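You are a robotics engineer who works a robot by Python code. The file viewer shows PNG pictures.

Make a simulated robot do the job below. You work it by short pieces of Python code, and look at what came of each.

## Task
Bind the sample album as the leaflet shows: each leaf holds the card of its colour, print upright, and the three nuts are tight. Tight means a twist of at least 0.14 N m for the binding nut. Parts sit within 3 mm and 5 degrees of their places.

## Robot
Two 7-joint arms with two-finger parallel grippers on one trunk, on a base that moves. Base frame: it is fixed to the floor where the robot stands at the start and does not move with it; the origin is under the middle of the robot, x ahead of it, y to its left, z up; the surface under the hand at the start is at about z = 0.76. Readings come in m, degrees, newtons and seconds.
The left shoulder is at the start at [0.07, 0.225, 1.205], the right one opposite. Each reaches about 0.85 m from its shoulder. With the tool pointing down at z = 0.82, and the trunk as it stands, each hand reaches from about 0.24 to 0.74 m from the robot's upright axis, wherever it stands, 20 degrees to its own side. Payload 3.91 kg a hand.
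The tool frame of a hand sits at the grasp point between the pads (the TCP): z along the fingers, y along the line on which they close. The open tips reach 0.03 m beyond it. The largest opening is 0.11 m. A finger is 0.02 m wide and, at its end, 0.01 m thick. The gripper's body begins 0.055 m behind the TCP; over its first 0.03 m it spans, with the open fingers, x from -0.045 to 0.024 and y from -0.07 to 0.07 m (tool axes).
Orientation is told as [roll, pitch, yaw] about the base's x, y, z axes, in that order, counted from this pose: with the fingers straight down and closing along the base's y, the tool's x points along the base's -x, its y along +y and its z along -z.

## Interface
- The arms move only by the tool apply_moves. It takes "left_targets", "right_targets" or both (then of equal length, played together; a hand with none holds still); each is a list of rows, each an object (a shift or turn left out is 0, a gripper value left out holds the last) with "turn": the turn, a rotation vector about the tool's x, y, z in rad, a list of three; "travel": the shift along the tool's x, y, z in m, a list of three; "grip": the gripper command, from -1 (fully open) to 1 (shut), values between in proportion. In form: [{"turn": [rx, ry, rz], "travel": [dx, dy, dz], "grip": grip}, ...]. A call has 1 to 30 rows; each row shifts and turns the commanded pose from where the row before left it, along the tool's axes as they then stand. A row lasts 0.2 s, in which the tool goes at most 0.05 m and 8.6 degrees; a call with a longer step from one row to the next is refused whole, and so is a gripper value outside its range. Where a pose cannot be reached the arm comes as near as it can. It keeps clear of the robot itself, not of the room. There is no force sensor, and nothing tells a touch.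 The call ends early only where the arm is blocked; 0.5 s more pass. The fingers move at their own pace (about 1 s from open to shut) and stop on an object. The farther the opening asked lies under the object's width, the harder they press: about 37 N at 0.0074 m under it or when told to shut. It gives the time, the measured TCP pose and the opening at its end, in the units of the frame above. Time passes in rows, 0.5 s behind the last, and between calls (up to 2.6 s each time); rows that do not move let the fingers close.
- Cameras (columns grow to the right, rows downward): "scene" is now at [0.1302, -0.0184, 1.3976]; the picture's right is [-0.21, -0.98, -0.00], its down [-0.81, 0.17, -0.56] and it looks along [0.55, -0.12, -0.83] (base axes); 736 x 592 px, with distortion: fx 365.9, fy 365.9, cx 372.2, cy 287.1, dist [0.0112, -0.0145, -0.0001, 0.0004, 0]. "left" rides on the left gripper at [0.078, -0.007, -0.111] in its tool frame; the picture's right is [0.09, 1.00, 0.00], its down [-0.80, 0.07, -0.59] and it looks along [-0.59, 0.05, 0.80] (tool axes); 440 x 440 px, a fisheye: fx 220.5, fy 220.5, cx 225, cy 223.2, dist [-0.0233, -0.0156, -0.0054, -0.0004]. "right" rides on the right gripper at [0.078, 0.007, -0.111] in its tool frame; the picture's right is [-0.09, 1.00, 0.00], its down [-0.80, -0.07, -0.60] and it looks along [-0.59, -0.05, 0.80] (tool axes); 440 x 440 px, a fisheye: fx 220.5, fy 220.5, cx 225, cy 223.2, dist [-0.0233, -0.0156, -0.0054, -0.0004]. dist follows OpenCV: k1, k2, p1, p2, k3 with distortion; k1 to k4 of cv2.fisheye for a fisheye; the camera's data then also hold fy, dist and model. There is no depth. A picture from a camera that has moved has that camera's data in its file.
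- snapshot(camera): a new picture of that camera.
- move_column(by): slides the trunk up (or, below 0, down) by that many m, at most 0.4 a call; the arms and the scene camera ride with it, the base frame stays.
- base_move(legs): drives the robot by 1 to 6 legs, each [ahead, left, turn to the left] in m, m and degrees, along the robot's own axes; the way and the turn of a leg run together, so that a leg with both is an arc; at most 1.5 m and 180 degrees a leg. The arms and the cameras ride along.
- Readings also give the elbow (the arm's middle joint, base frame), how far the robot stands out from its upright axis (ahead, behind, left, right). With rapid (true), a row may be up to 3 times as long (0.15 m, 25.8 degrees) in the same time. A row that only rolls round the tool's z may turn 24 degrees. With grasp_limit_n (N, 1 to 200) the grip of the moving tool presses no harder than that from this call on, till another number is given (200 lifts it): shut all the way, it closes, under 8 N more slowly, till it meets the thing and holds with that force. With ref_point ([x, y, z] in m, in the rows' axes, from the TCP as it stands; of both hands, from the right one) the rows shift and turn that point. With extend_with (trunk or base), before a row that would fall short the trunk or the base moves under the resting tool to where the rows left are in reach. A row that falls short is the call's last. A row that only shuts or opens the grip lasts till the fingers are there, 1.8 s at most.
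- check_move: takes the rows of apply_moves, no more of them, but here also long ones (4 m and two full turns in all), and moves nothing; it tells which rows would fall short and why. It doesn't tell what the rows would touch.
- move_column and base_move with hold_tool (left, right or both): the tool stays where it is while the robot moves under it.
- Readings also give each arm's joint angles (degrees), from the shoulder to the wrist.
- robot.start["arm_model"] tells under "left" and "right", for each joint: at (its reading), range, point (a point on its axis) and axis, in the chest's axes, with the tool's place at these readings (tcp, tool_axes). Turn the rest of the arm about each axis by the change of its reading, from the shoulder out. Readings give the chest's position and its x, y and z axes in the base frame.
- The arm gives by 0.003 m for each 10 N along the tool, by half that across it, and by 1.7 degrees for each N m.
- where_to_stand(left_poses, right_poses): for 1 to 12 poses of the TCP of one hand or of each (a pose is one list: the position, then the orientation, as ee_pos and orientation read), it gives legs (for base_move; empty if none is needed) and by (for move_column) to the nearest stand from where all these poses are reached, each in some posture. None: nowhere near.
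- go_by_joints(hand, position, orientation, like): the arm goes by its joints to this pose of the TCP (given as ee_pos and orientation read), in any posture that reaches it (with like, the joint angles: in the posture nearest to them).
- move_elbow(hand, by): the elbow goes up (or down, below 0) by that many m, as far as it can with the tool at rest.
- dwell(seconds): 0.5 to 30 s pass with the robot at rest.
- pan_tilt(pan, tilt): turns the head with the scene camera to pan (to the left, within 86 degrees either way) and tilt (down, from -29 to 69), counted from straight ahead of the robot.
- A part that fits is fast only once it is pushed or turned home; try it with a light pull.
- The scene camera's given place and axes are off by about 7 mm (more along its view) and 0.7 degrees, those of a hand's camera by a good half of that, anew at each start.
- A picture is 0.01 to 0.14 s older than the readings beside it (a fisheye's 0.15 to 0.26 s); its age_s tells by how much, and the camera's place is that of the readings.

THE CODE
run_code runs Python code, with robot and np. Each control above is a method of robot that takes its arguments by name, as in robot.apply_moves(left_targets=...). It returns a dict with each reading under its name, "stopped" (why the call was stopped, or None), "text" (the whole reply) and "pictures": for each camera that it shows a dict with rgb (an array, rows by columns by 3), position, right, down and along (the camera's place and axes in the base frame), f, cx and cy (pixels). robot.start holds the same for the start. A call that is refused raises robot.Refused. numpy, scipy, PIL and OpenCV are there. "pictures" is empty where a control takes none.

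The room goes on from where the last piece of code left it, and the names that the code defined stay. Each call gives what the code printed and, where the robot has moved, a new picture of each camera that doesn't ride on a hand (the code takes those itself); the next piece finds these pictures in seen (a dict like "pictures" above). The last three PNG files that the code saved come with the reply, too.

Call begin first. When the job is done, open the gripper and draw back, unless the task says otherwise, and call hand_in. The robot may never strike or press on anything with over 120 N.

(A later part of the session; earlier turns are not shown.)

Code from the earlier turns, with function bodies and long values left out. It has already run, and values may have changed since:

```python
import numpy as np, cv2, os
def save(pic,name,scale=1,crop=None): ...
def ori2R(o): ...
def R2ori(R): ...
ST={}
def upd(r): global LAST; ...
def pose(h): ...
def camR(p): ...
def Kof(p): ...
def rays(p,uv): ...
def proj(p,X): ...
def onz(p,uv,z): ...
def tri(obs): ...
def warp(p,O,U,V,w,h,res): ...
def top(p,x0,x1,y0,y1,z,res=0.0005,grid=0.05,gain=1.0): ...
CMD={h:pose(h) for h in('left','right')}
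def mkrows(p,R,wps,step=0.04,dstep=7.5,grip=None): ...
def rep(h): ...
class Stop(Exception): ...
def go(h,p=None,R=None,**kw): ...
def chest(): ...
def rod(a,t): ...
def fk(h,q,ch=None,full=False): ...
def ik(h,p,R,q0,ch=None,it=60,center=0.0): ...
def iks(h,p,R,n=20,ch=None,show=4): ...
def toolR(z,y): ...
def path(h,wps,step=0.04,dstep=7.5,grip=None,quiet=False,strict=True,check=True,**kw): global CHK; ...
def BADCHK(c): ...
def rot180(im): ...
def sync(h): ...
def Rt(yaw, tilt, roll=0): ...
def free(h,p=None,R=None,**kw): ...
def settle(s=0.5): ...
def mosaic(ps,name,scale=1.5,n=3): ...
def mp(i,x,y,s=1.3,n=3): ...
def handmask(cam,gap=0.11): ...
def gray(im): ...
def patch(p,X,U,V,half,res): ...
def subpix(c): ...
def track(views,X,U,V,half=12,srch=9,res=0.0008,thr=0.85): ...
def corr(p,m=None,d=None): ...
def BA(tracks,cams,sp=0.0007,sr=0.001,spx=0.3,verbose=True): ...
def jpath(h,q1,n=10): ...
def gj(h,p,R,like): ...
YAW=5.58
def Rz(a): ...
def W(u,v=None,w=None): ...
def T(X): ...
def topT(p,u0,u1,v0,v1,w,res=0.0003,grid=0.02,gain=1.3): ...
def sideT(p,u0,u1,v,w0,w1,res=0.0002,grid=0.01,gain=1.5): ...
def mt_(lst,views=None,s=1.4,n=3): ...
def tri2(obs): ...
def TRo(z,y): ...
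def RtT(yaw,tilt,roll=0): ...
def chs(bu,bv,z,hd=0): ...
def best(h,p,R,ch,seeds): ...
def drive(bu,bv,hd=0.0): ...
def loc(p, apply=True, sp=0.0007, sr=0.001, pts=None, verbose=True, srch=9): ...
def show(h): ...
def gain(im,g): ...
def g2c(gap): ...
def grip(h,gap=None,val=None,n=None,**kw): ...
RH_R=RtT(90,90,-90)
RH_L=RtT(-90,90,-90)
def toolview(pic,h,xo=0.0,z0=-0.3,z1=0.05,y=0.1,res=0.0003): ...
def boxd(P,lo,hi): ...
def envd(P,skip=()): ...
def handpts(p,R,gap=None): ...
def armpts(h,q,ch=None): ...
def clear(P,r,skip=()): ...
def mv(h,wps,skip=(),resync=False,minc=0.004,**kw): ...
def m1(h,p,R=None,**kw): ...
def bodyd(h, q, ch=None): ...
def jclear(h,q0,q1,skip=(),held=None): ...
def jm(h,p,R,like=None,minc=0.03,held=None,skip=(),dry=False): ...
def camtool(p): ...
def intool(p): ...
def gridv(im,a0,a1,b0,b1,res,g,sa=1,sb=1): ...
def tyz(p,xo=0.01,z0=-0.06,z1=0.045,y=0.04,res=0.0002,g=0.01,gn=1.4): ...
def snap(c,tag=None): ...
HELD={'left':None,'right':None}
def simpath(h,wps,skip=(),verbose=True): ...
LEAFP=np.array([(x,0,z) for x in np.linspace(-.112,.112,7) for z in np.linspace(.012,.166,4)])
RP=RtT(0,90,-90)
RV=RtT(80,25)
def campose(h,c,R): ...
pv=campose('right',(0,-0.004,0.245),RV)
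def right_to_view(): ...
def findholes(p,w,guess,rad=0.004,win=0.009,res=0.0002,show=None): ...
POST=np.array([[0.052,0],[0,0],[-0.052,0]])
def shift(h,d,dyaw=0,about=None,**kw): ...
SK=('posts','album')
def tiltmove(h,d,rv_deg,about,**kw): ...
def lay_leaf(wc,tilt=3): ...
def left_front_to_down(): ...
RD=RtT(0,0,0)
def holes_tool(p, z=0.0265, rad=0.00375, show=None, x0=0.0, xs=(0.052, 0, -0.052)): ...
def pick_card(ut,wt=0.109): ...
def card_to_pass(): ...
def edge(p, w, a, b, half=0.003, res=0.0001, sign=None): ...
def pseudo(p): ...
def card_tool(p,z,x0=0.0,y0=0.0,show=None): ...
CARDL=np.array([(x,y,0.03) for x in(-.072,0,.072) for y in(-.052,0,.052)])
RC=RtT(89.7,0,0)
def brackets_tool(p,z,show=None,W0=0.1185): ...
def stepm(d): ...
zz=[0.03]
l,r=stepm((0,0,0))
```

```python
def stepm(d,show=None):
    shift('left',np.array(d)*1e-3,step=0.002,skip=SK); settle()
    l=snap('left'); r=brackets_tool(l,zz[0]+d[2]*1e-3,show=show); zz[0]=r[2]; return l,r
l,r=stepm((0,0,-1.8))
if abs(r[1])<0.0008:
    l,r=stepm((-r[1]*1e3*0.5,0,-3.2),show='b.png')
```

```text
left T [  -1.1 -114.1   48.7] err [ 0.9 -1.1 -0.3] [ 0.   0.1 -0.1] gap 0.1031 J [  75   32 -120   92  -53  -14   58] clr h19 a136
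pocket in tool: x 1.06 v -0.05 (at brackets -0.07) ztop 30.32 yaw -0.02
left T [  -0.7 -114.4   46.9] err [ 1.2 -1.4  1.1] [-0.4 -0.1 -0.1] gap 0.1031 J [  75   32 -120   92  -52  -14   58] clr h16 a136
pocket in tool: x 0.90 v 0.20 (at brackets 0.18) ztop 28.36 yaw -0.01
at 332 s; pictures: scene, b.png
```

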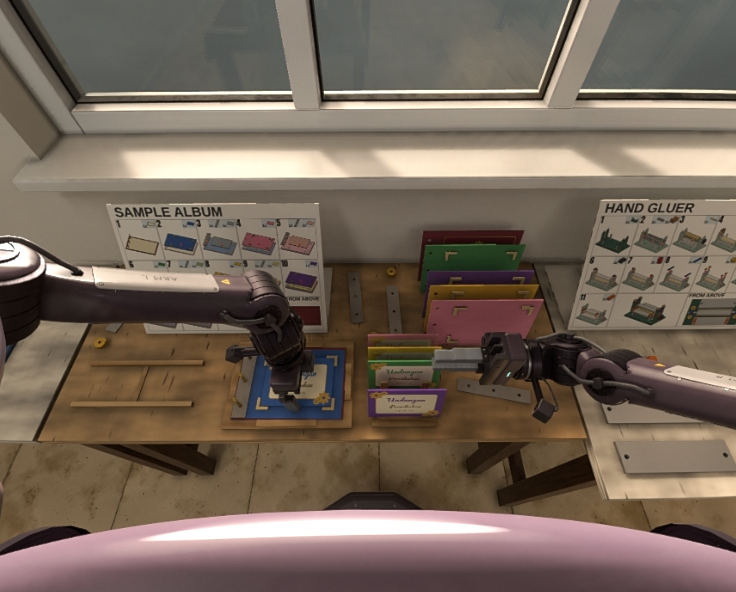

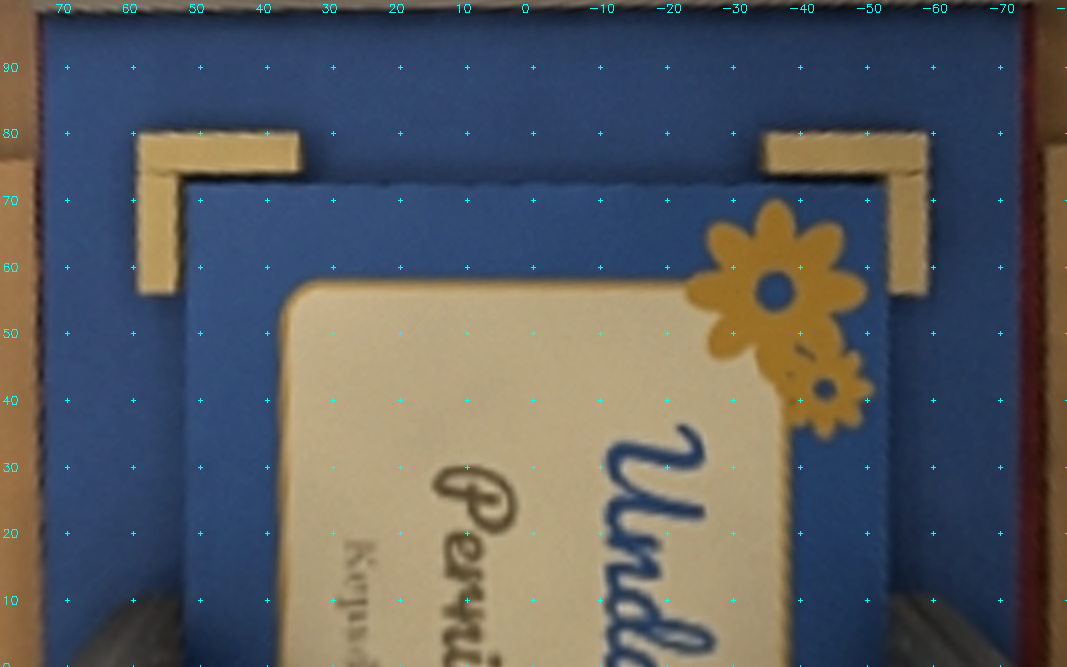

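```python
shift('left',(0,0,0.0008),skip=SK)
grip('left',0.11,n=3); HELD['left']=None
shift('left',(0,0,0.05),step=0.01,skip=SK)
m1('left',(-0.01,-0.10,0.115),RtT(5,15,0)); settle()
l=snap('left'); loc(l); save(l,'a.png',2); save(topT(l,-0.1,0.1,-0.23,0.04,0.018,res=0.0002,grid=0.01),'b.png')
```

```text
left T [  -2.8 -113.    45.3] err [-0.8 -0.  -1.3] [ 0.1  0.2 -0.1] gap 0.1031 J [  75   32 -120   92  -52  -14   58] clr h17 a135
left gap 0.1102 None
left T [  -0.8 -112.4   95.2] err [ 1.1  0.6 -1.4] [ 0.1  0.2 -0.1] gap 0.1102 J [  80   35 -117   99  -58  -13   61] clr h33 a172
left T [ -10.2 -100.   114.5] err [-0.2 -0.  -0.5] [ 0.3  0.2 -0.1] gap 0.1102 J [  87   39 -126  113  -50  -31  -18] clr h41 a187
loc left 3 d mm [ 0.7 -0.   0.4] deg [-0.   -0.02  0.02] px 0.3
at 338 s; pictures: scene, a.png, b.png
```

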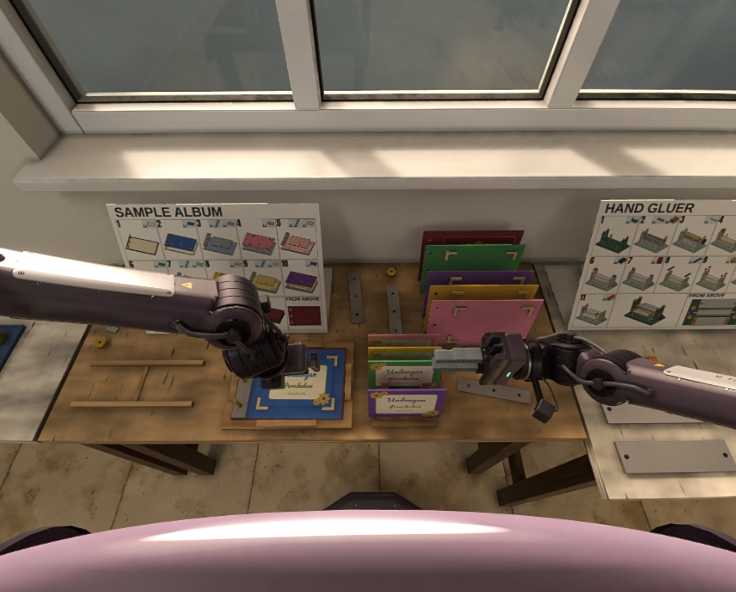

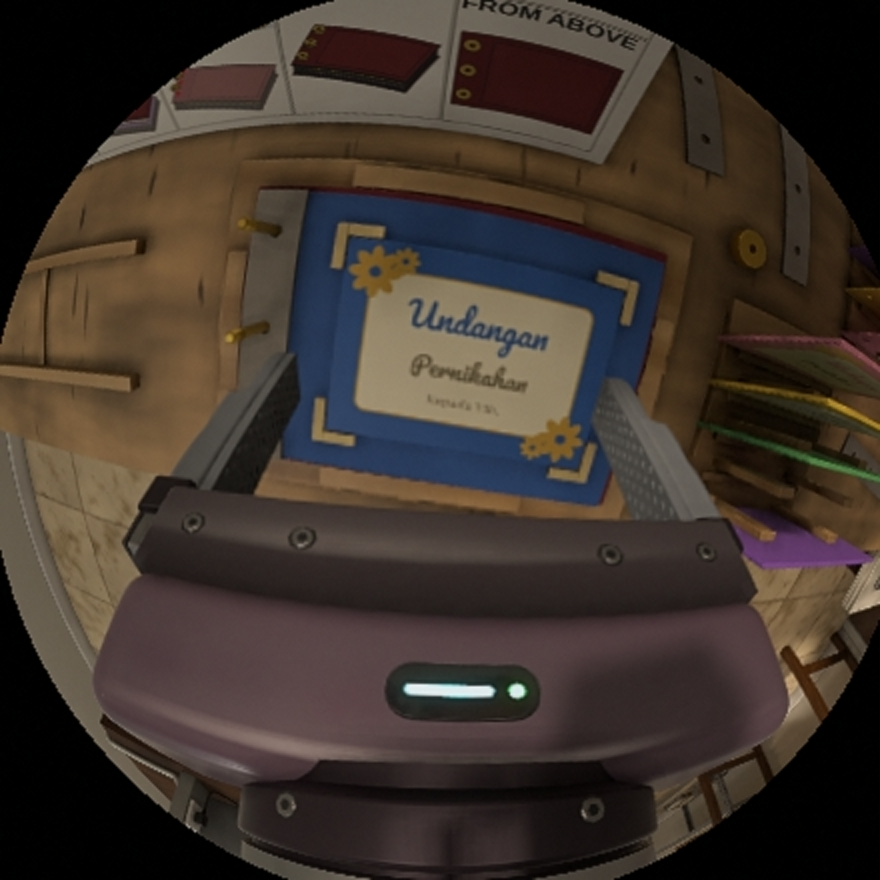

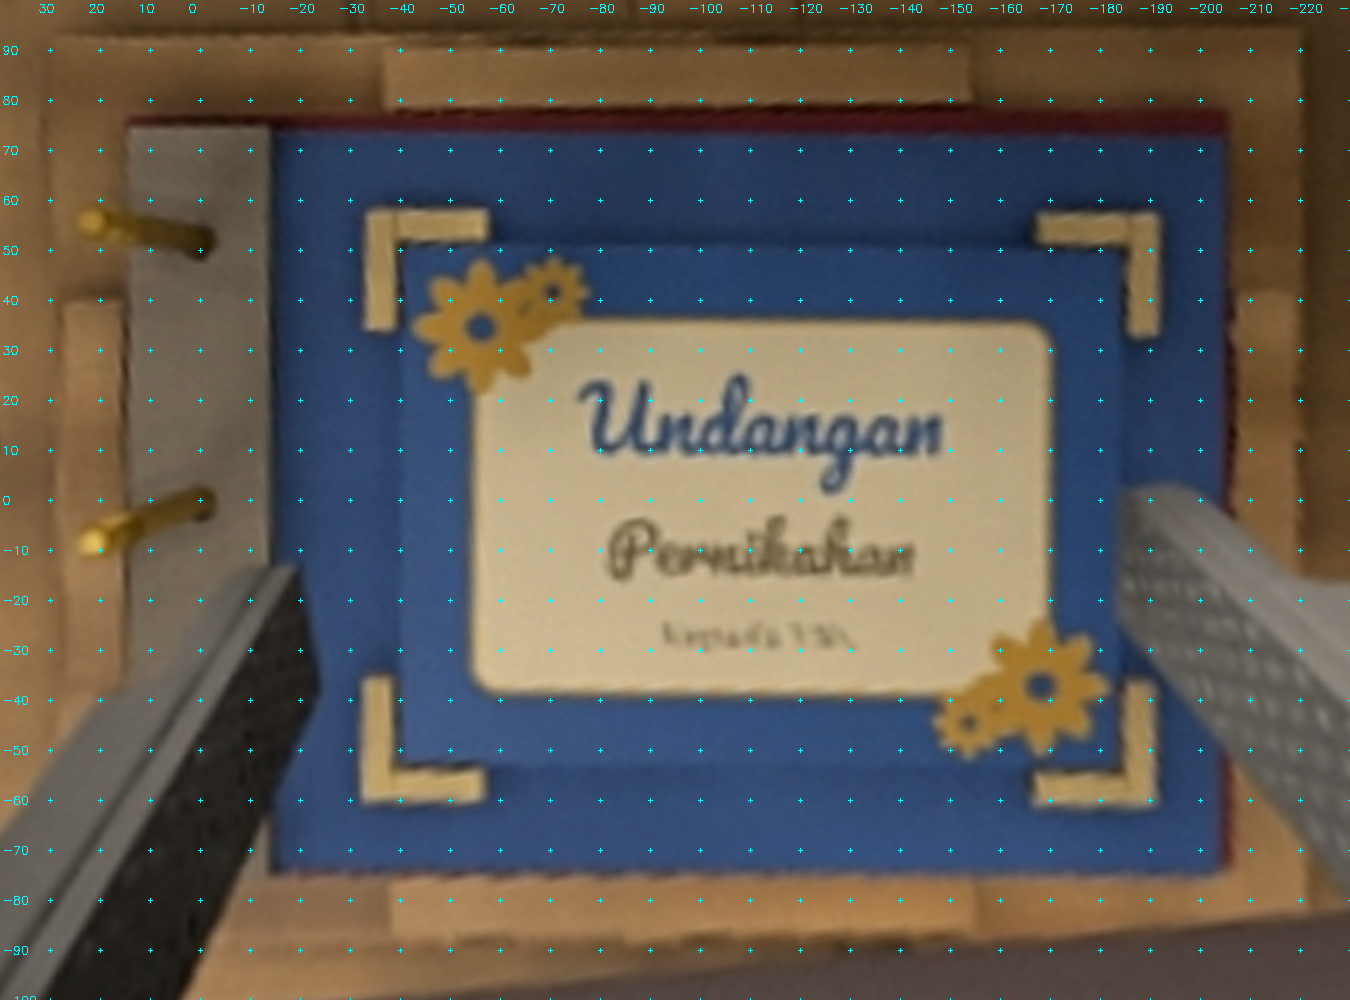

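```python
def press_card(wtop):
    grip('left',val=1,n=1,grasp_limit_n=200)
    m1('left',(-0.001,-0.112,wtop+0.045),RD,step=0.03,skip=SK)
    m1('left',(-0.001,-0.112,wtop+0.027),RD,step=0.004,skip=SK,minc=-1)
    m1('left',(-0.001,-0.112,wtop+0.06),RD,step=0.015,skip=SK,minc=-1)
def left_to_pass():
    grip('left',0.03,n=1)
    mv('left',[(W(-0.02,-0.10,0.19),RtT(-50,25,-55)),(W(-0.02,-0.13,0.30),RH_L)],minc=0.02,dstep=8,skip=SK)
press_card(0.018)
def right_to_leaf(ut,lean):
    grip('right',0.02,n=1)
    mv('right',[(W(0.0,-0.46,0.27),RtT(90,45,-90)),(W(ut-0.02,-0.496,0.25),RtT(0,-lean,90))],minc=0.015,dstep=8)
    m1('right',(ut+0.05*np.tan(np.radians(lean))-0.001,-0.496,0.205),RtT(0,-lean,90),step=0.02); settle()
    r_=snap('right'); save(topT(r_,ut-0.06,ut+0.06,-0.64,-0.38,0.154,res=0.0003,grid=0.01),'b.png')
right_to_leaf(0.1135,9)
left_to_pass()
```

```text
left gap 0.0001 None
left T [   0.  -114.1   61.8] err [ 1.  -2.1 -1.2] [-0.1  0.2 -0.1] gap 0.0001 J [  81   31 -125   95  -51  -11  -28] clr h33 a146
left T [  -1.6 -112.7   48.1] err [-0.6 -0.7  3.1] [-0.2 -0.   0. ] gap 0.0001 J [  77   31 -123   91  -50  -12  -31] clr h15 a137
left T [   0.1 -111.9   78.3] err [1.1 0.1 0.3] [-0.2  0.1  0. ] gap 0.0001 J [  80   33 -121   96  -54  -12  -29] clr h31 a160
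right gap 0.0199 None
right T [  91.5 -495.6  251.6] err [-2.   0.4  1.6] [-0.1  0.2  0.2] gap 0.0199 J [ 105   36 -122   88  -74   20   49] clr h53 a157
right T [ 120.8 -494.7  204.8] err [ 0.3  1.3 -0.2] [-0.1  0.3  0.1] gap 0.0199 J [  98   31 -123   76  -70   20   45] clr h16 a110
left gap 0.03 None
left T [ -17.1 -131.2  298.1] err [ 2.9 -1.2 -1.9] [0.1 0.2 0. ] gap 0.03 J [  68   73 -112  108   10   56  -34] clr h65 a188
at 355 s; pictures: scene, b.png
```

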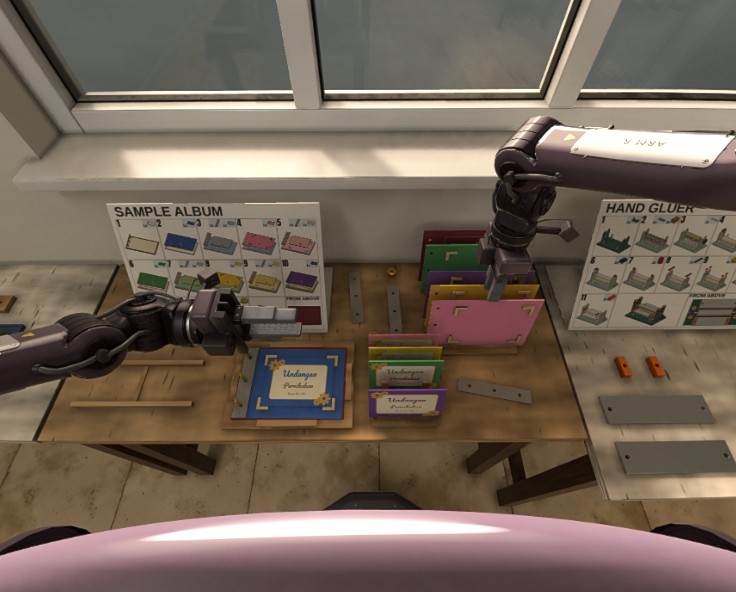

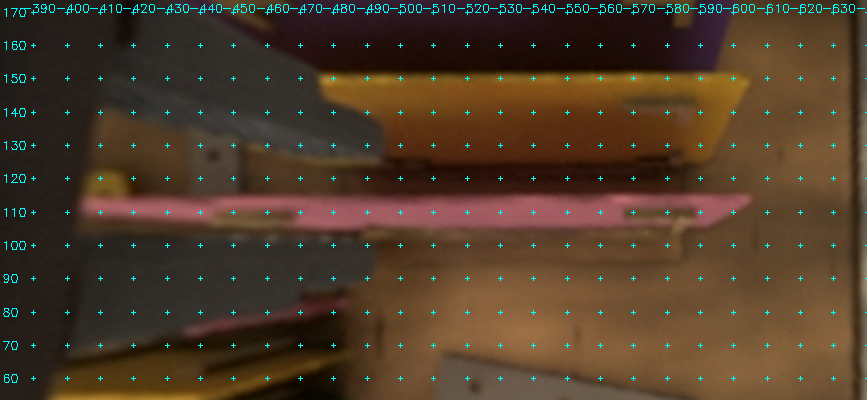

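```python
def pick_leaf(ut,lean=8):
    ub=ut-0.026; tn=np.tan(np.radians(lean)); R=RtT(0,-lean,90)
    m1('right',(ub+0.163*tn+0.002,-0.496,0.167),R,step=0.012,skip=('leaves',))
    m1('right',(ub+0.163*tn,-0.496,0.167),R,skip=('leaves',))
    grip('right',val=1,n=3)
    m1('right',(ub+0.183*tn,-0.496,0.187),R,step=0.005,skip=('leaves',))
    mv('right',[(W(ub+0.183*tn,-0.496,0.267),RtT(0,-lean/2,90)),(W(ub+0.163*tn,-0.496,0.345),RtT(0,0,90))],step=0.015,skip=('leaves',))
    HELD['right']=LEAFP
def leaf_to_pass():
    mv('right',[(W(0.06,-0.496,0.37),RtT(0,10,90)),(W(-0.02,-0.36,0.30),RH_R)],step=0.025,dstep=6,minc=0.02)
    m1('left',(-0.02,-0.1875,0.3005),RH_L,step=0.015); settle()
    l=snap('left'); save(tyz(l,0.012,z0=-0.02,z1=0.07,y=0.03,res=0.0001,g=0.005),'a.png')
    s=snap('scene'); save(topT(s,-0.15,0.11,-0.38,-0.14,0.301,res=0.0003,grid=0.01),'b.png')
pick_leaf(0.1137)
leaf_to_pass()
```

```text
right T [ 112.8 -495.2  166.5] err [ 0.2  0.8 -0.5] [-0.1  0.4  0. ] gap 0.0199 J [  94   31 -124   76  -66   16   46] clr h90 a106
right T [ 108.8 -494.8  165.7] err [-1.8  1.2 -1.3] [-0.1  0.4  0. ] gap 0.0199 J [  94   31 -124   76  -66   16   46] clr h89 a108
right gap 0.0009 None
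right T [ 111.7 -495.9  187.1] err [-1.7  0.1  0.1] [-0.1 -0.   0. ] gap 0.0009 J [  96   32 -122   78  -68   16   46] clr h95 a113
right T [ 111.  -496.3  345. ] err [ 0.4 -0.3 -0. ] [ 0.1  0.2 -0.1] gap 0.0009 J [ 118   40 -121   95  -76   20   51] clr h108 a232
right T [ -21.2 -359.6  301.9] err [-1.2  0.4  1.9] [0.2 0.2 0. ] gap 0.0009 J [ 54  70 -96 110   4  50 142] clr h30 a118
left T [ -18.5 -188.3  299.1] err [ 1.5 -0.8 -1.4] [0.1 0.2 0. ] gap 0.03 J [  68   66 -112  109   13   48  -34] clr h171 a182
at 371 s; pictures: scene, a.png, b.png
```

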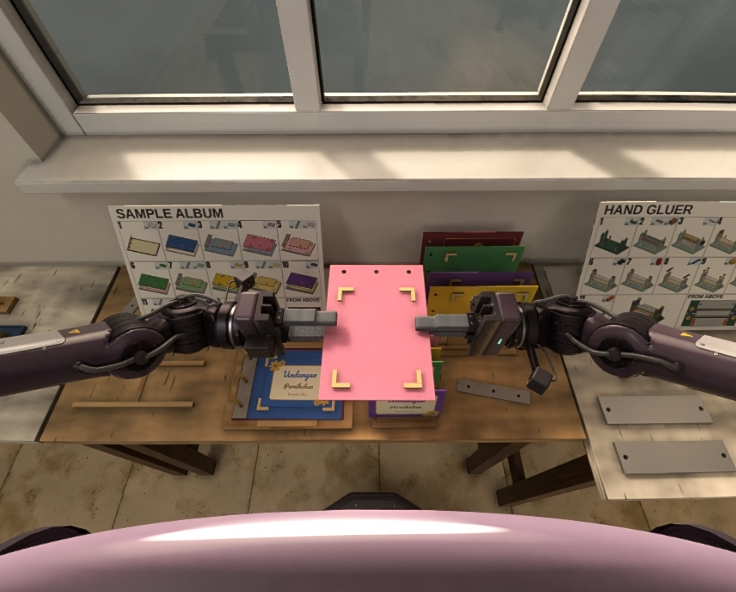

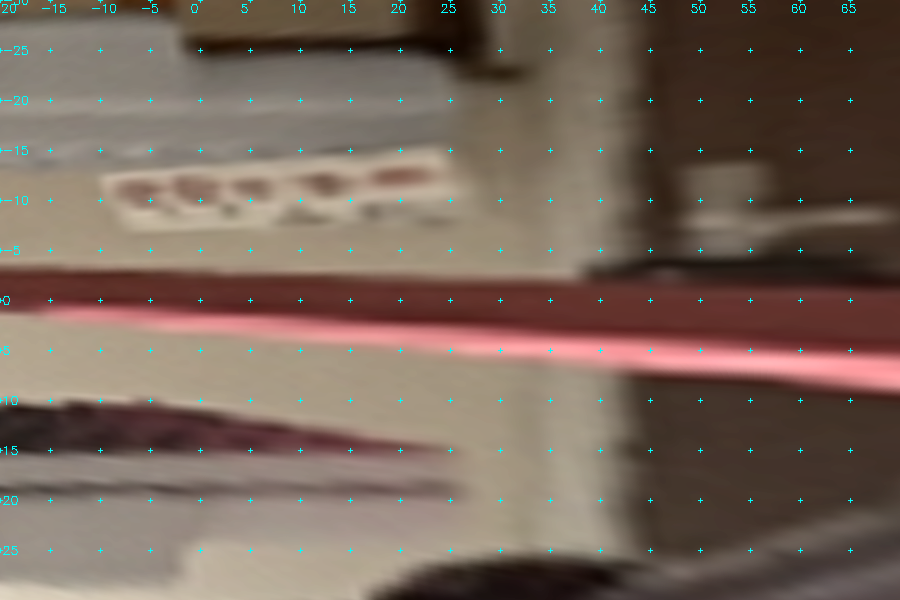

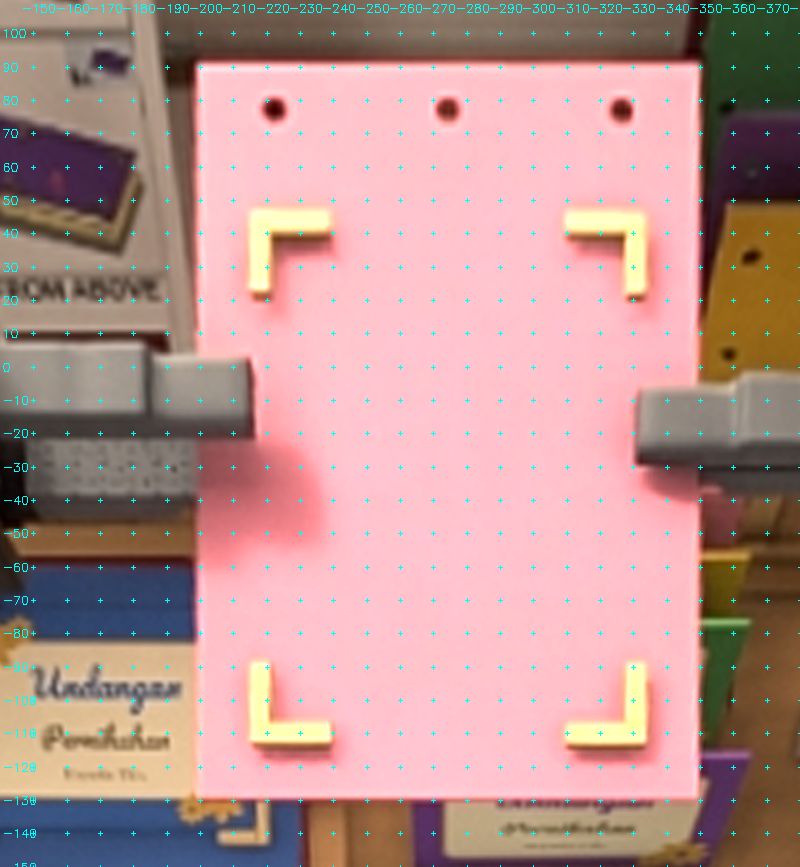

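```python
def pass_leaf(dw):
    shift('left',(0,0,dw))
    grip('left',val=1,n=3)
    grip('right',0.03,n=2)
    HELD['right']=None; HELD['left']=LEAFP
    m1('right',(-0.02,-0.44,0.30),RH_R,step=0.02)
def leaf_over(u=-0.0865,v=-0.0958):
    mv('left',[(W(-0.06,-0.11,0.20),RtT(-55,90,-90)),(W(u,v,0.13),RtT(-20,90,-90)),(W(u,v,0.10),RP)],step=0.02,dstep=5,minc=0.01)
    m1('left',(u,v,0.066),RP,step=0.01,skip=SK)
    grip('right',0.11,n=1); right_to_view(); m1('right',pv,RV,step=0.02); settle()
def look_holes(w,rad=0.004):
    r_=snap('right'); loc(r_); h=findholes(r_,w,POST,rad=rad,show='a.png'); c=h.mean(0); yaw=np.degrees(np.arctan2(h[0,1]-h[2,1],h[0,0]-h[2,0]))
    print('holes',np.round(h*1e3,1).tolist(),'c',np.round(c*1e3,2),'yaw %.2f'%yaw)
    save(topT(r_,-0.08,0.08,-0.06,0.03,w,res=0.00015,grid=0.01),'b.png'); return c,yaw
pass_leaf(0.0028); leaf_over(); c,yaw=look_holes(0.066)
```

```text
left T [ -18.6 -187.8  302.7] err [ 1.4 -0.3 -0.6] [0.1 0.2 0. ] gap 0.03 J [  68   66 -112  110   12   48  -33] clr h174 a184
left gap 0.0013 None
right gap 0.0303 None
right T [ -22.2 -439.5  299.9] err [-2.2  0.5 -0.1] [0.2 0.3 0. ] gap 0.0303 J [ 53  78 -94 106   3  62 141] clr h94 a119
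left T [-88.5 -98.9  98. ] err [-2.  -3.1 -2. ] [0.2 0.4 0.1] gap 0.0013 J [-12  32 -74  86  81  11 -53] clr h16 a136
left T [-86.8 -97.2  64.9] err [-0.3 -1.4 -1.1] [0.1 0.4 0. ] gap 0.0013 J [-16  26 -65  76  76  18 -50] clr h28 a121
right gap 0.1096 None
right T [ -19.5 -399.6  310.5] err [0.5 0.4 0.5] [0.4 0.2 0. ] gap 0.1096 J [  73   73 -118  109   14   55  -31] clr h71 a125
right T [ -21.4 -115.9  220. ] err [-1.4  4.1  0. ] [-0.1  0.2 -0.3] gap 0.1096 J [  92    7 -114  100  -37   -9  -80] clr h108 a224
right T [-16.8 -27.3 108.6] err [-0.2  0.9  0.5] [ 0.2  0.2 -0.1] gap 0.1096 J [  74  -15 -116   65  -39   -6  -90] clr h25 a171
loc right 11 d mm [-0.4  0.2  0.7] deg [0.01 0.   0.  ] px 0.2
holes [[51.3, -0.5], [-0.3, -0.5], [-52.4, -0.3]] c [-0.48 -0.46] yaw -0.11
at 396 s; pictures: scene, a.png, b.png
```

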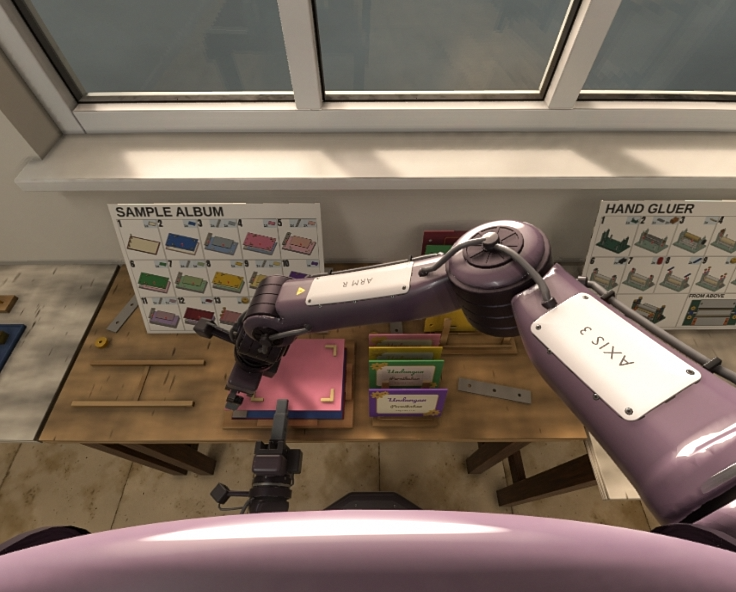

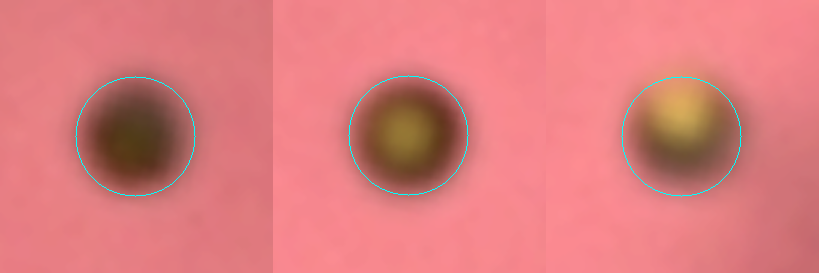

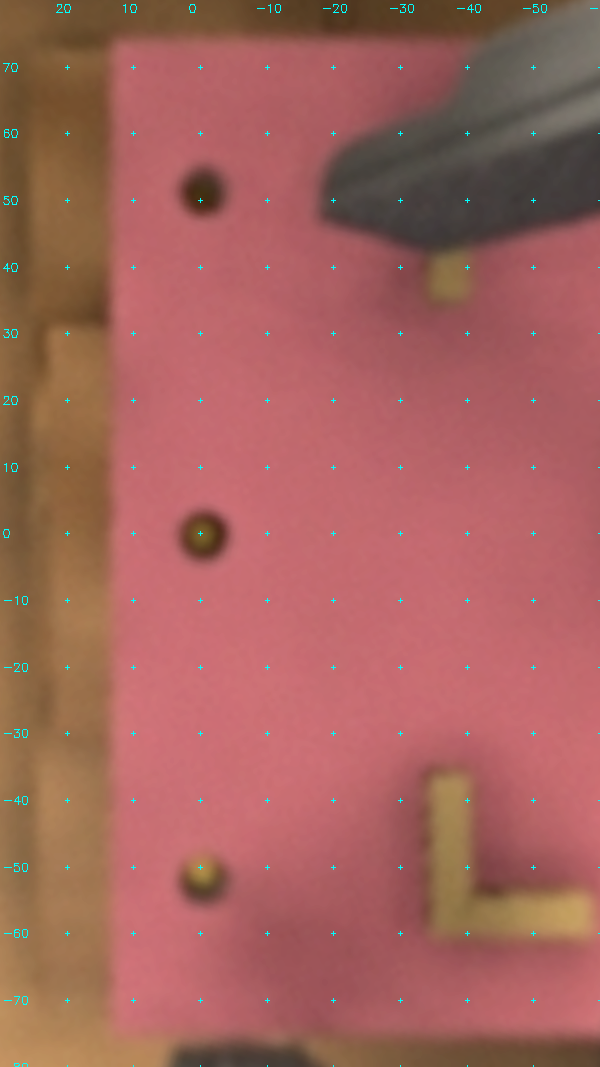

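```python
shift('left',(0.0003,0.0003,-0.012),step=0.003,skip=SK); settle()
c,yaw=look_holes(0.054)
l=snap('left'); save(l,'c.png',4,(100,0,330,200))
```

```text
left T [-85.  -96.2  52.2] err [ 1.2 -0.7 -1.8] [0.1 0.4 0.1] gap 0.0013 J [-19  23 -58  74  71  23 -51] clr h27 a115
loc right 11 d mm [-0.3  0.1  0.7] deg [ 0.01 -0.   -0.  ] px 0.18
holes [[53.0, -1.0], [1.3, -0.7], [-50.2, -0.4]] c [ 1.4  -0.71] yaw -0.30
at 398 s; pictures: scene, a.png, b.png, c.png
```

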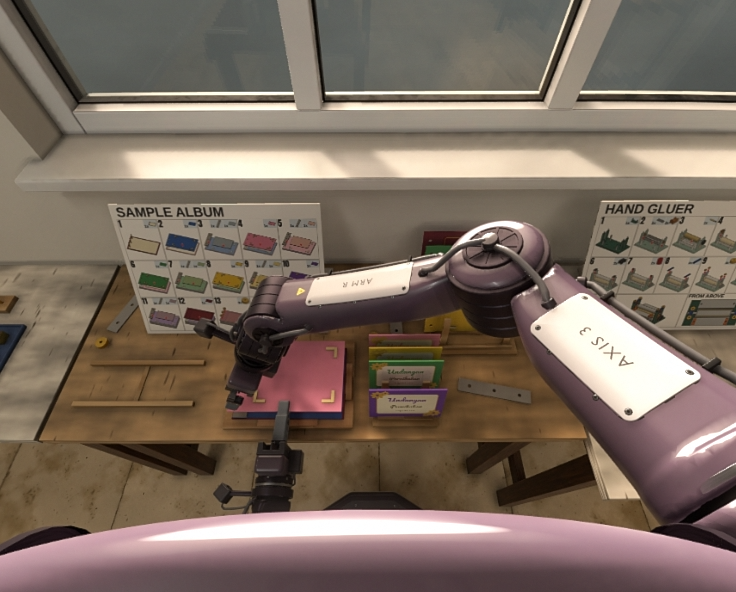

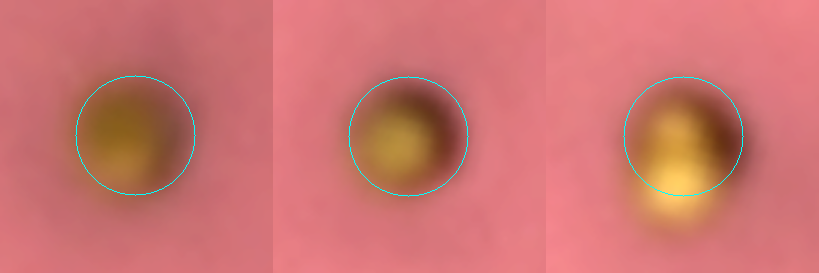

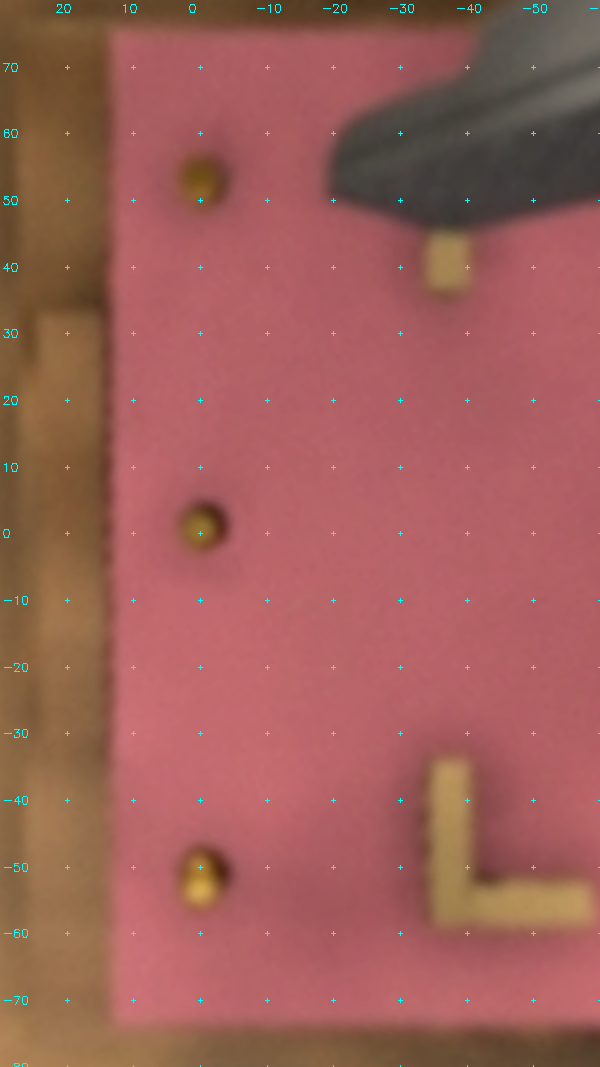

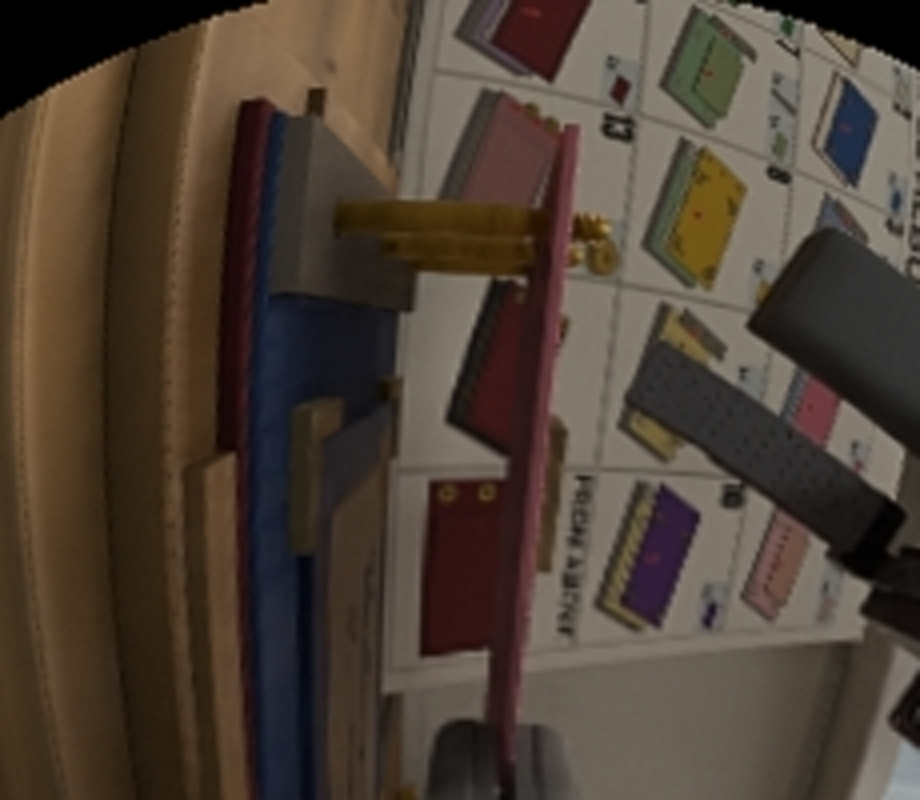

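```python
def finish_leaf(wc,tilt=2.6,d=(0,0,0)):
    shift('left',d,skip=SK)
    lay_leaf(wc,tilt); l0=snap('left')
    grip('left',0.006,n=2); HELD['left']=None
    shift('left',(-0.03,0,0.0),step=0.01,skip=SK)
    l2=snap('left'); mosaic([l0['rgb'][:260,90:350],l2['rgb'][:260,90:350]],'a.png',3,2)
def after_leaf(wtop):
    mv('right',[(W(-0.02,-0.10,0.20),RV),(W(-0.03,-0.38,0.27),RtT(20,10,0))],minc=0.02)
    shift('left',(-0.01,0,0.12),step=0.03,skip=SK)
    grip('left',0.11,n=1); left_front_to_down()
    look_album(wtop)
def look_album(wtop):
    m1('left',(-0.01,-0.10,0.115),RtT(5,15,0)); settle()
    l=snap('left'); loc(l); save(topT(l,-0.1,0.1,-0.23,0.04,wtop,res=0.0002,grid=0.01),'b.png'); return l
finish_leaf(0.029,d=(-0.001,0.0006,0)); after_leaf(0.021)
```

```text
left T [-85.8 -93.9  52.2] err [ 1.4  1.  -1.8] [0.1 0.4 0.1] gap 0.0013 J [-19  23 -58  74  71  23 -51] clr h28 a115
left T [-87.3 -95.1  32.9] err [-0.2 -0.2 -0.1] [-0.3  0.3  0.1] gap 0.0013 J [-19  21 -57  71  69  23 -49] clr h18 a113
left gap 0.0062 None
left T [-118.1  -94.2   33. ] err [-1.   0.7  0. ] [-0.4 -0.1 -0.1] gap 0.0064 J [-22  21 -57  70  72  26 -48] clr h16 a142
right T [ -31.1 -380.   267.7] err [-1.1 -0.  -2.3] [ 0.3  0.2 -0. ] gap 0.1096 J [  98   41 -106  128  -73  -10  -24] clr h42 a271
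left T [-127.1  -95.4  152.9] err [ 0.  -0.5 -0.1] [-0.2  0.1  0.1] gap 0.0064 J [-32  36 -58 106  70  19 -66] clr h33 a203
left gap 0.1096 None
left T [-27.7 -80.1 188.5] err [ 2.3 -0.1 -1.5] [-0.   0.1  0.2] gap 0.1096 J [ 22  68 -45 126 -57 -24 -51] clr h77 a245
left T [  -9.  -101.   113.6] err [ 1.  -1.  -1.4] [-0.   0.1  0.1] gap 0.1096 J [ 30  45 -58 110 -74 -53 -44] clr h41 a185
loc left 3 d mm [0.  0.8 0.8] deg [ 0.03 -0.01  0.03] px 0.2
at 415 s; pictures: scene, a.png, b.png
```

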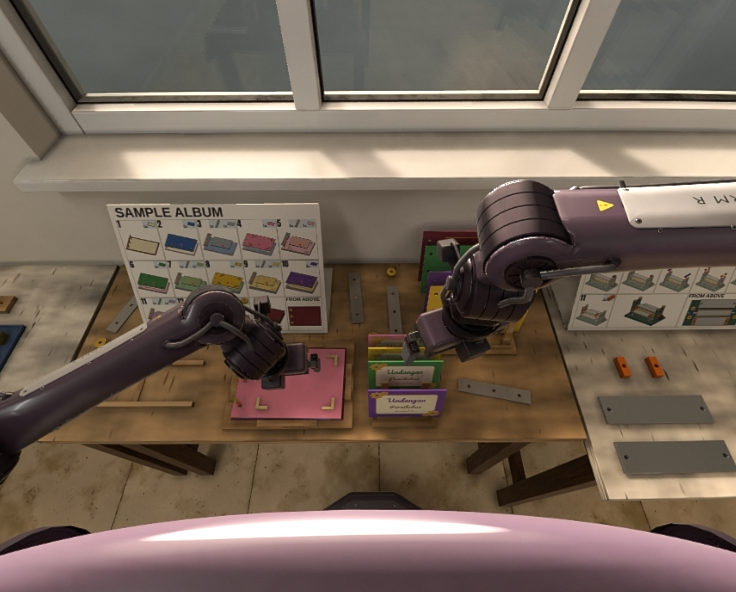

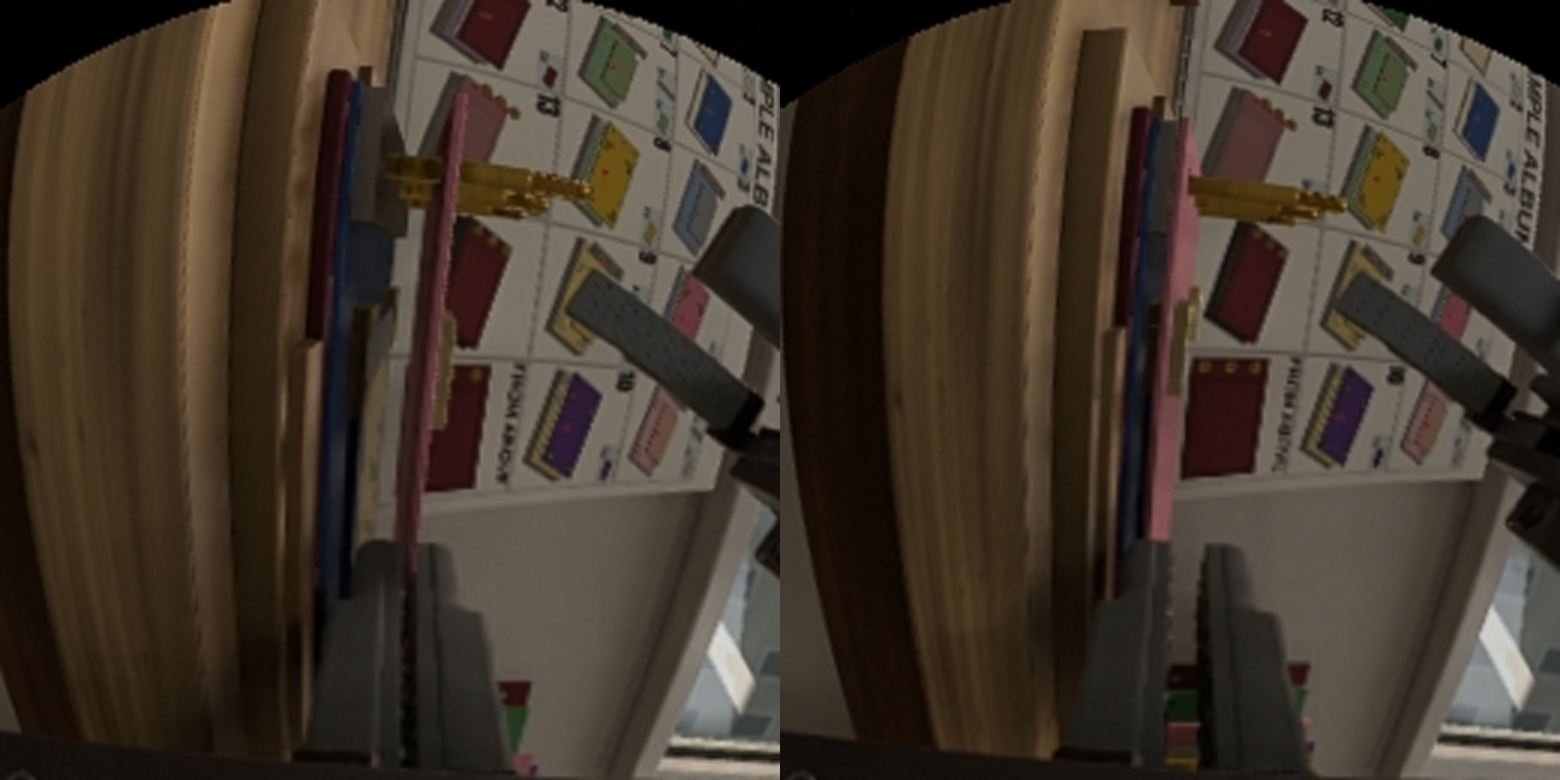

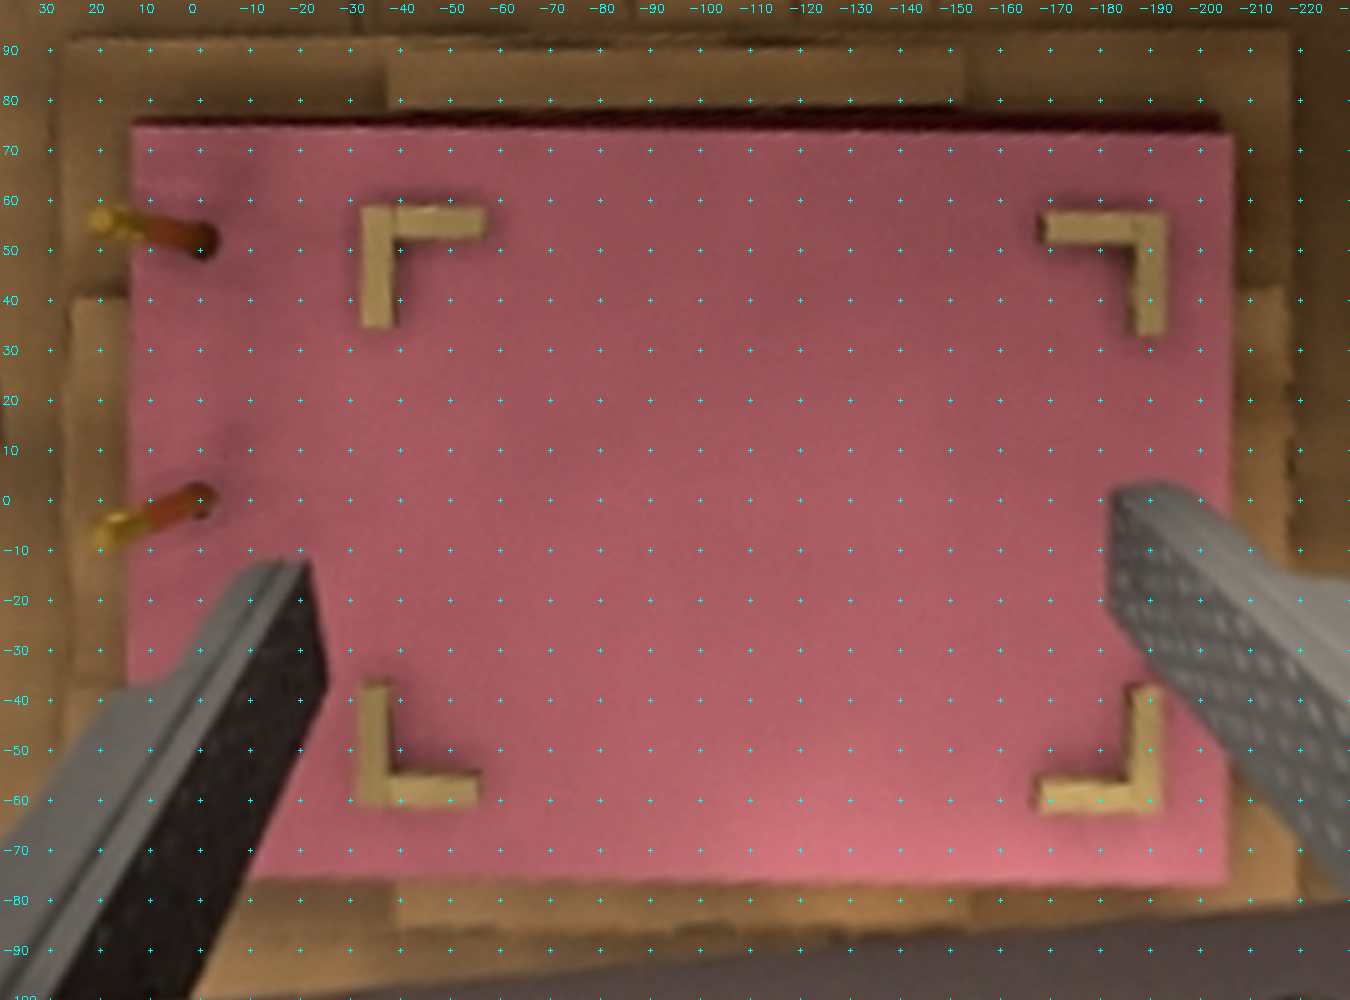

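```python
SE2=[[90,20,-115,90,-60,0,j] for j in(-90,0,90)]+[[40,50,-70,90,-60,-20,0],[40,0,-60,60,-50,-30,0]]
for bu,bv,z,hd in[(-0.41,-0.27,1.32,0),(-0.41,-0.27,1.20,0),(-0.41,-0.27,1.22,-25),(-0.41,-0.27,1.22,15),(-0.41,0.0,1.22,0)]:
    ch=chs(bu,bv,z,hd); print('---',bu,bv,z,hd)
    for nm,h,p,R in [('L5','left',W(-.016,-.525,.03),RtT(-100,0)),('L5b','left',W(-.016,-.525,.03),RtT(80,0)),('Rpost','right',W(0,0,.05),RD),('Lpost','left',W(0,0,.1),RD),('L3','left',W(.223,-.24,.03),RD),('L2','left',W(.19,.33,.03),RtT(-17,0)),('L4','left',W(.18,-.32,.03),RD)]:
        print(nm,best(h,p,R,ch,SE2))
```

```text
--- -0.41 -0.27 1.32 0
L5 none
L5b none
Rpost none
Lpost mg 20 [ 67  55 -99  98 -64 -16 -50] elb [-0.17  0.19  0.49]
L3 none
L2 none
L4 none
--- -0.41 -0.27 1.2 0
L5 none
L5b none
Rpost none
Lpost mg 10 [  94   60 -110  112  -74   -4  -39] elb [-0.18  0.21  0.44]
L3 none
L2 none
L4 mg  6 [  56  -17  -22   24  -47  -77 -107] elb [-0.1  -0.14  0.3 ]
--- -0.41 -0.27 1.22 -25
L5 mg 15 [  79   -6 -109   62  -69   -1  -96] elb [-0.01 -0.26  0.4 ]
L5b mg 13 [  77   -5 -106   61  -71   -4   82] elb [-0.01 -0.26  0.39]
Rpost none
Lpost mg 17 [ 56 104 -83 127 -64  -9 -44] elb [-0.17  0.19  0.49]
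L3 mg 16 [  78   36 -104   60  -68    1  -39] elb [ 0.04 -0.05  0.4 ]
L2 mg  7 [  53   62 -139    9  -16   64  -76] elb [-0.04  0.1   0.36]
L4 mg 16 [  79   28 -105   64  -68    0  -28] elb [ 0.04 -0.1   0.4 ]
--- -0.41 -0.27 1.22 15
L5 none
L5b none
Rpost none
Lpost mg 15 [  93   34 -112   97  -69    0  -43] elb [-0.2   0.18  0.47]
L3 none
L2 none
L4 none
--- -0.41 0.0 1.22 0
L5 none
L5b none
Rpost mg 17 [  84   10 -112   90  -67   -5  -10] elb [-0.05 -0.26  0.43]
Lpost mg 17 [  94   10 -114   96  -67    2   -4] elb [-0.05  0.26  0.48]
L3 none
L2 mg 17 [  78   28 -107   40  -67   10  -91] elb [-0.08  0.35  0.4 ]
L4 none
at 415 s; pictures: none, as the robot has not moved
```

```python
def column(z):
    d=z-ST['chest position'][2]
    if abs(d)>0.01: upd(robot.move_column(by=float(d))); sync('left'); sync('right')
    print('chest z',ST['chest position'][2])
def turn(hd):
    x,y,h=ST['robot x, y, heading']; r=upd(robot.base_move(legs=[[0,0,float(YAW+hd-h)]])); sync('left'); sync('right')
    x,y,h=ST['robot x, y, heading']; print('base',T([x,y,0.76])[:2],h-YAW,r['stopped'])
def park_right():
    m1('right',(-0.04,-0.62,0.38),RtT(0,10,40),minc=0.03)
def stand_right():
    park_right(); m1('left',(-0.01,-0.12,0.30),RtT(-20,10,0))
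    turn(-25); column(1.22); show('left'); show('right')
stand_right()
upd(robot.pan_tilt(pan=15,tilt=55))
```

```text
CHECK: right hand would fall short: row 8 (row 8: joint 3, 5 at its end (1 is at the shoulder); short by 0.035 m and 7.0 degrees; another posture of the arm reaches the last pose; with extend_with the robot looks for a place from which the rows are in reach)
Traceback (most recent call last):
  File "code69", line 10, in park_right
    m1('right',(-0.04,-0.62,0.38),RtT(0,10,40),minc=0.03)
    ~~^^^^^^^^^^^^^^^^^^^^^^^^^^^^^^^^^^^^^^^^^^^^^^^^^^^
  File "code29", line 38, in m1
    def m1(h,p,R=None,**kw): mv(h,[(W(*p) if p is not None else None,R)],**kw)
                             ~~^^^^^^^^^^^^^^^^^^^^^^^^^^^^^^^^^^^^^^^^^^^^^^^
  File "code29", line 35, in mv
    path(h,wps,quiet=True,**kw); p,R=pose(h); cp,cR=CMD[h]
    ~~~~^^^^^^^^^^^^^^^^^^^^^^^
  File "code5", line 9, in path
    print('CHECK:',c['text']); raise Stop('check')
                               ^^^^^^^^^^^^^^^^^^^
Stop: check
at 415 s; pictures: scene
```

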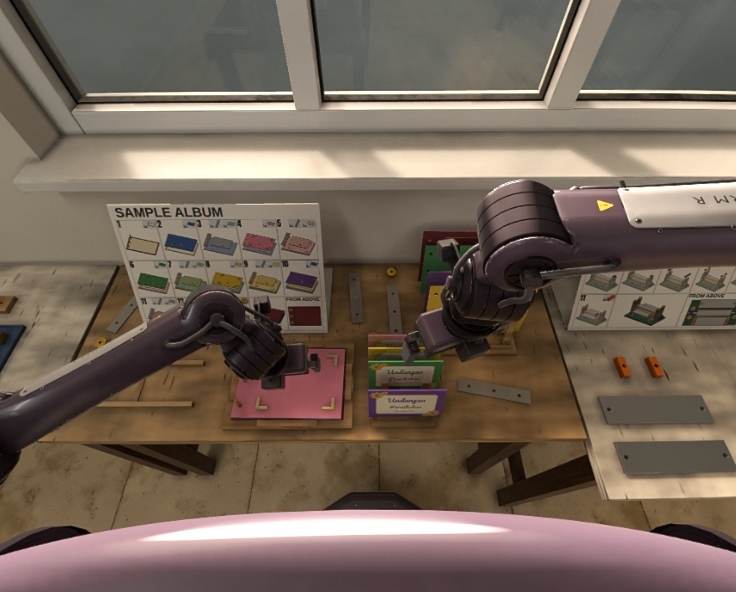

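```python
def park_right():
    m1('right',(-0.04,-0.56,0.34),RtT(90,45,-60),minc=0.03)
def stand_right():
    park_right(); m1('left',(-0.01,-0.14,0.29),RtT(-50,25,-40))
    turn(-25); column(1.22); show('left'); show('right')
stand_right()
upd(robot.pan_tilt(pan=15,tilt=55));
```

```text
CHECK: right hand would fall short: row 15 (row 15: joint 7 at its end (1 is at the shoulder); short by 0.01 m and 7.0 degrees; another posture of the arm reaches the last pose; with extend_with the robot looks for a place from which the rows are in reach)
Traceback (most recent call last):
  File "code70", line 3, in park_right
    m1('right',(-0.04,-0.56,0.34),RtT(90,45,-60),minc=0.03)
    ~~^^^^^^^^^^^^^^^^^^^^^^^^^^^^^^^^^^^^^^^^^^^^^^^^^^^^^
  File "code29", line 38, in m1
    def m1(h,p,R=None,**kw): mv(h,[(W(*p) if p is not None else None,R)],**kw)
                             ~~^^^^^^^^^^^^^^^^^^^^^^^^^^^^^^^^^^^^^^^^^^^^^^^
  File "code29", line 35, in mv
    path(h,wps,quiet=True,**kw); p,R=pose(h); cp,cR=CMD[h]
    ~~~~^^^^^^^^^^^^^^^^^^^^^^^
  File "code5", line 9, in path
    print('CHECK:',c['text']); raise Stop('check')
                               ^^^^^^^^^^^^^^^^^^^
Stop: check
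at 415 s; pictures: scene
```

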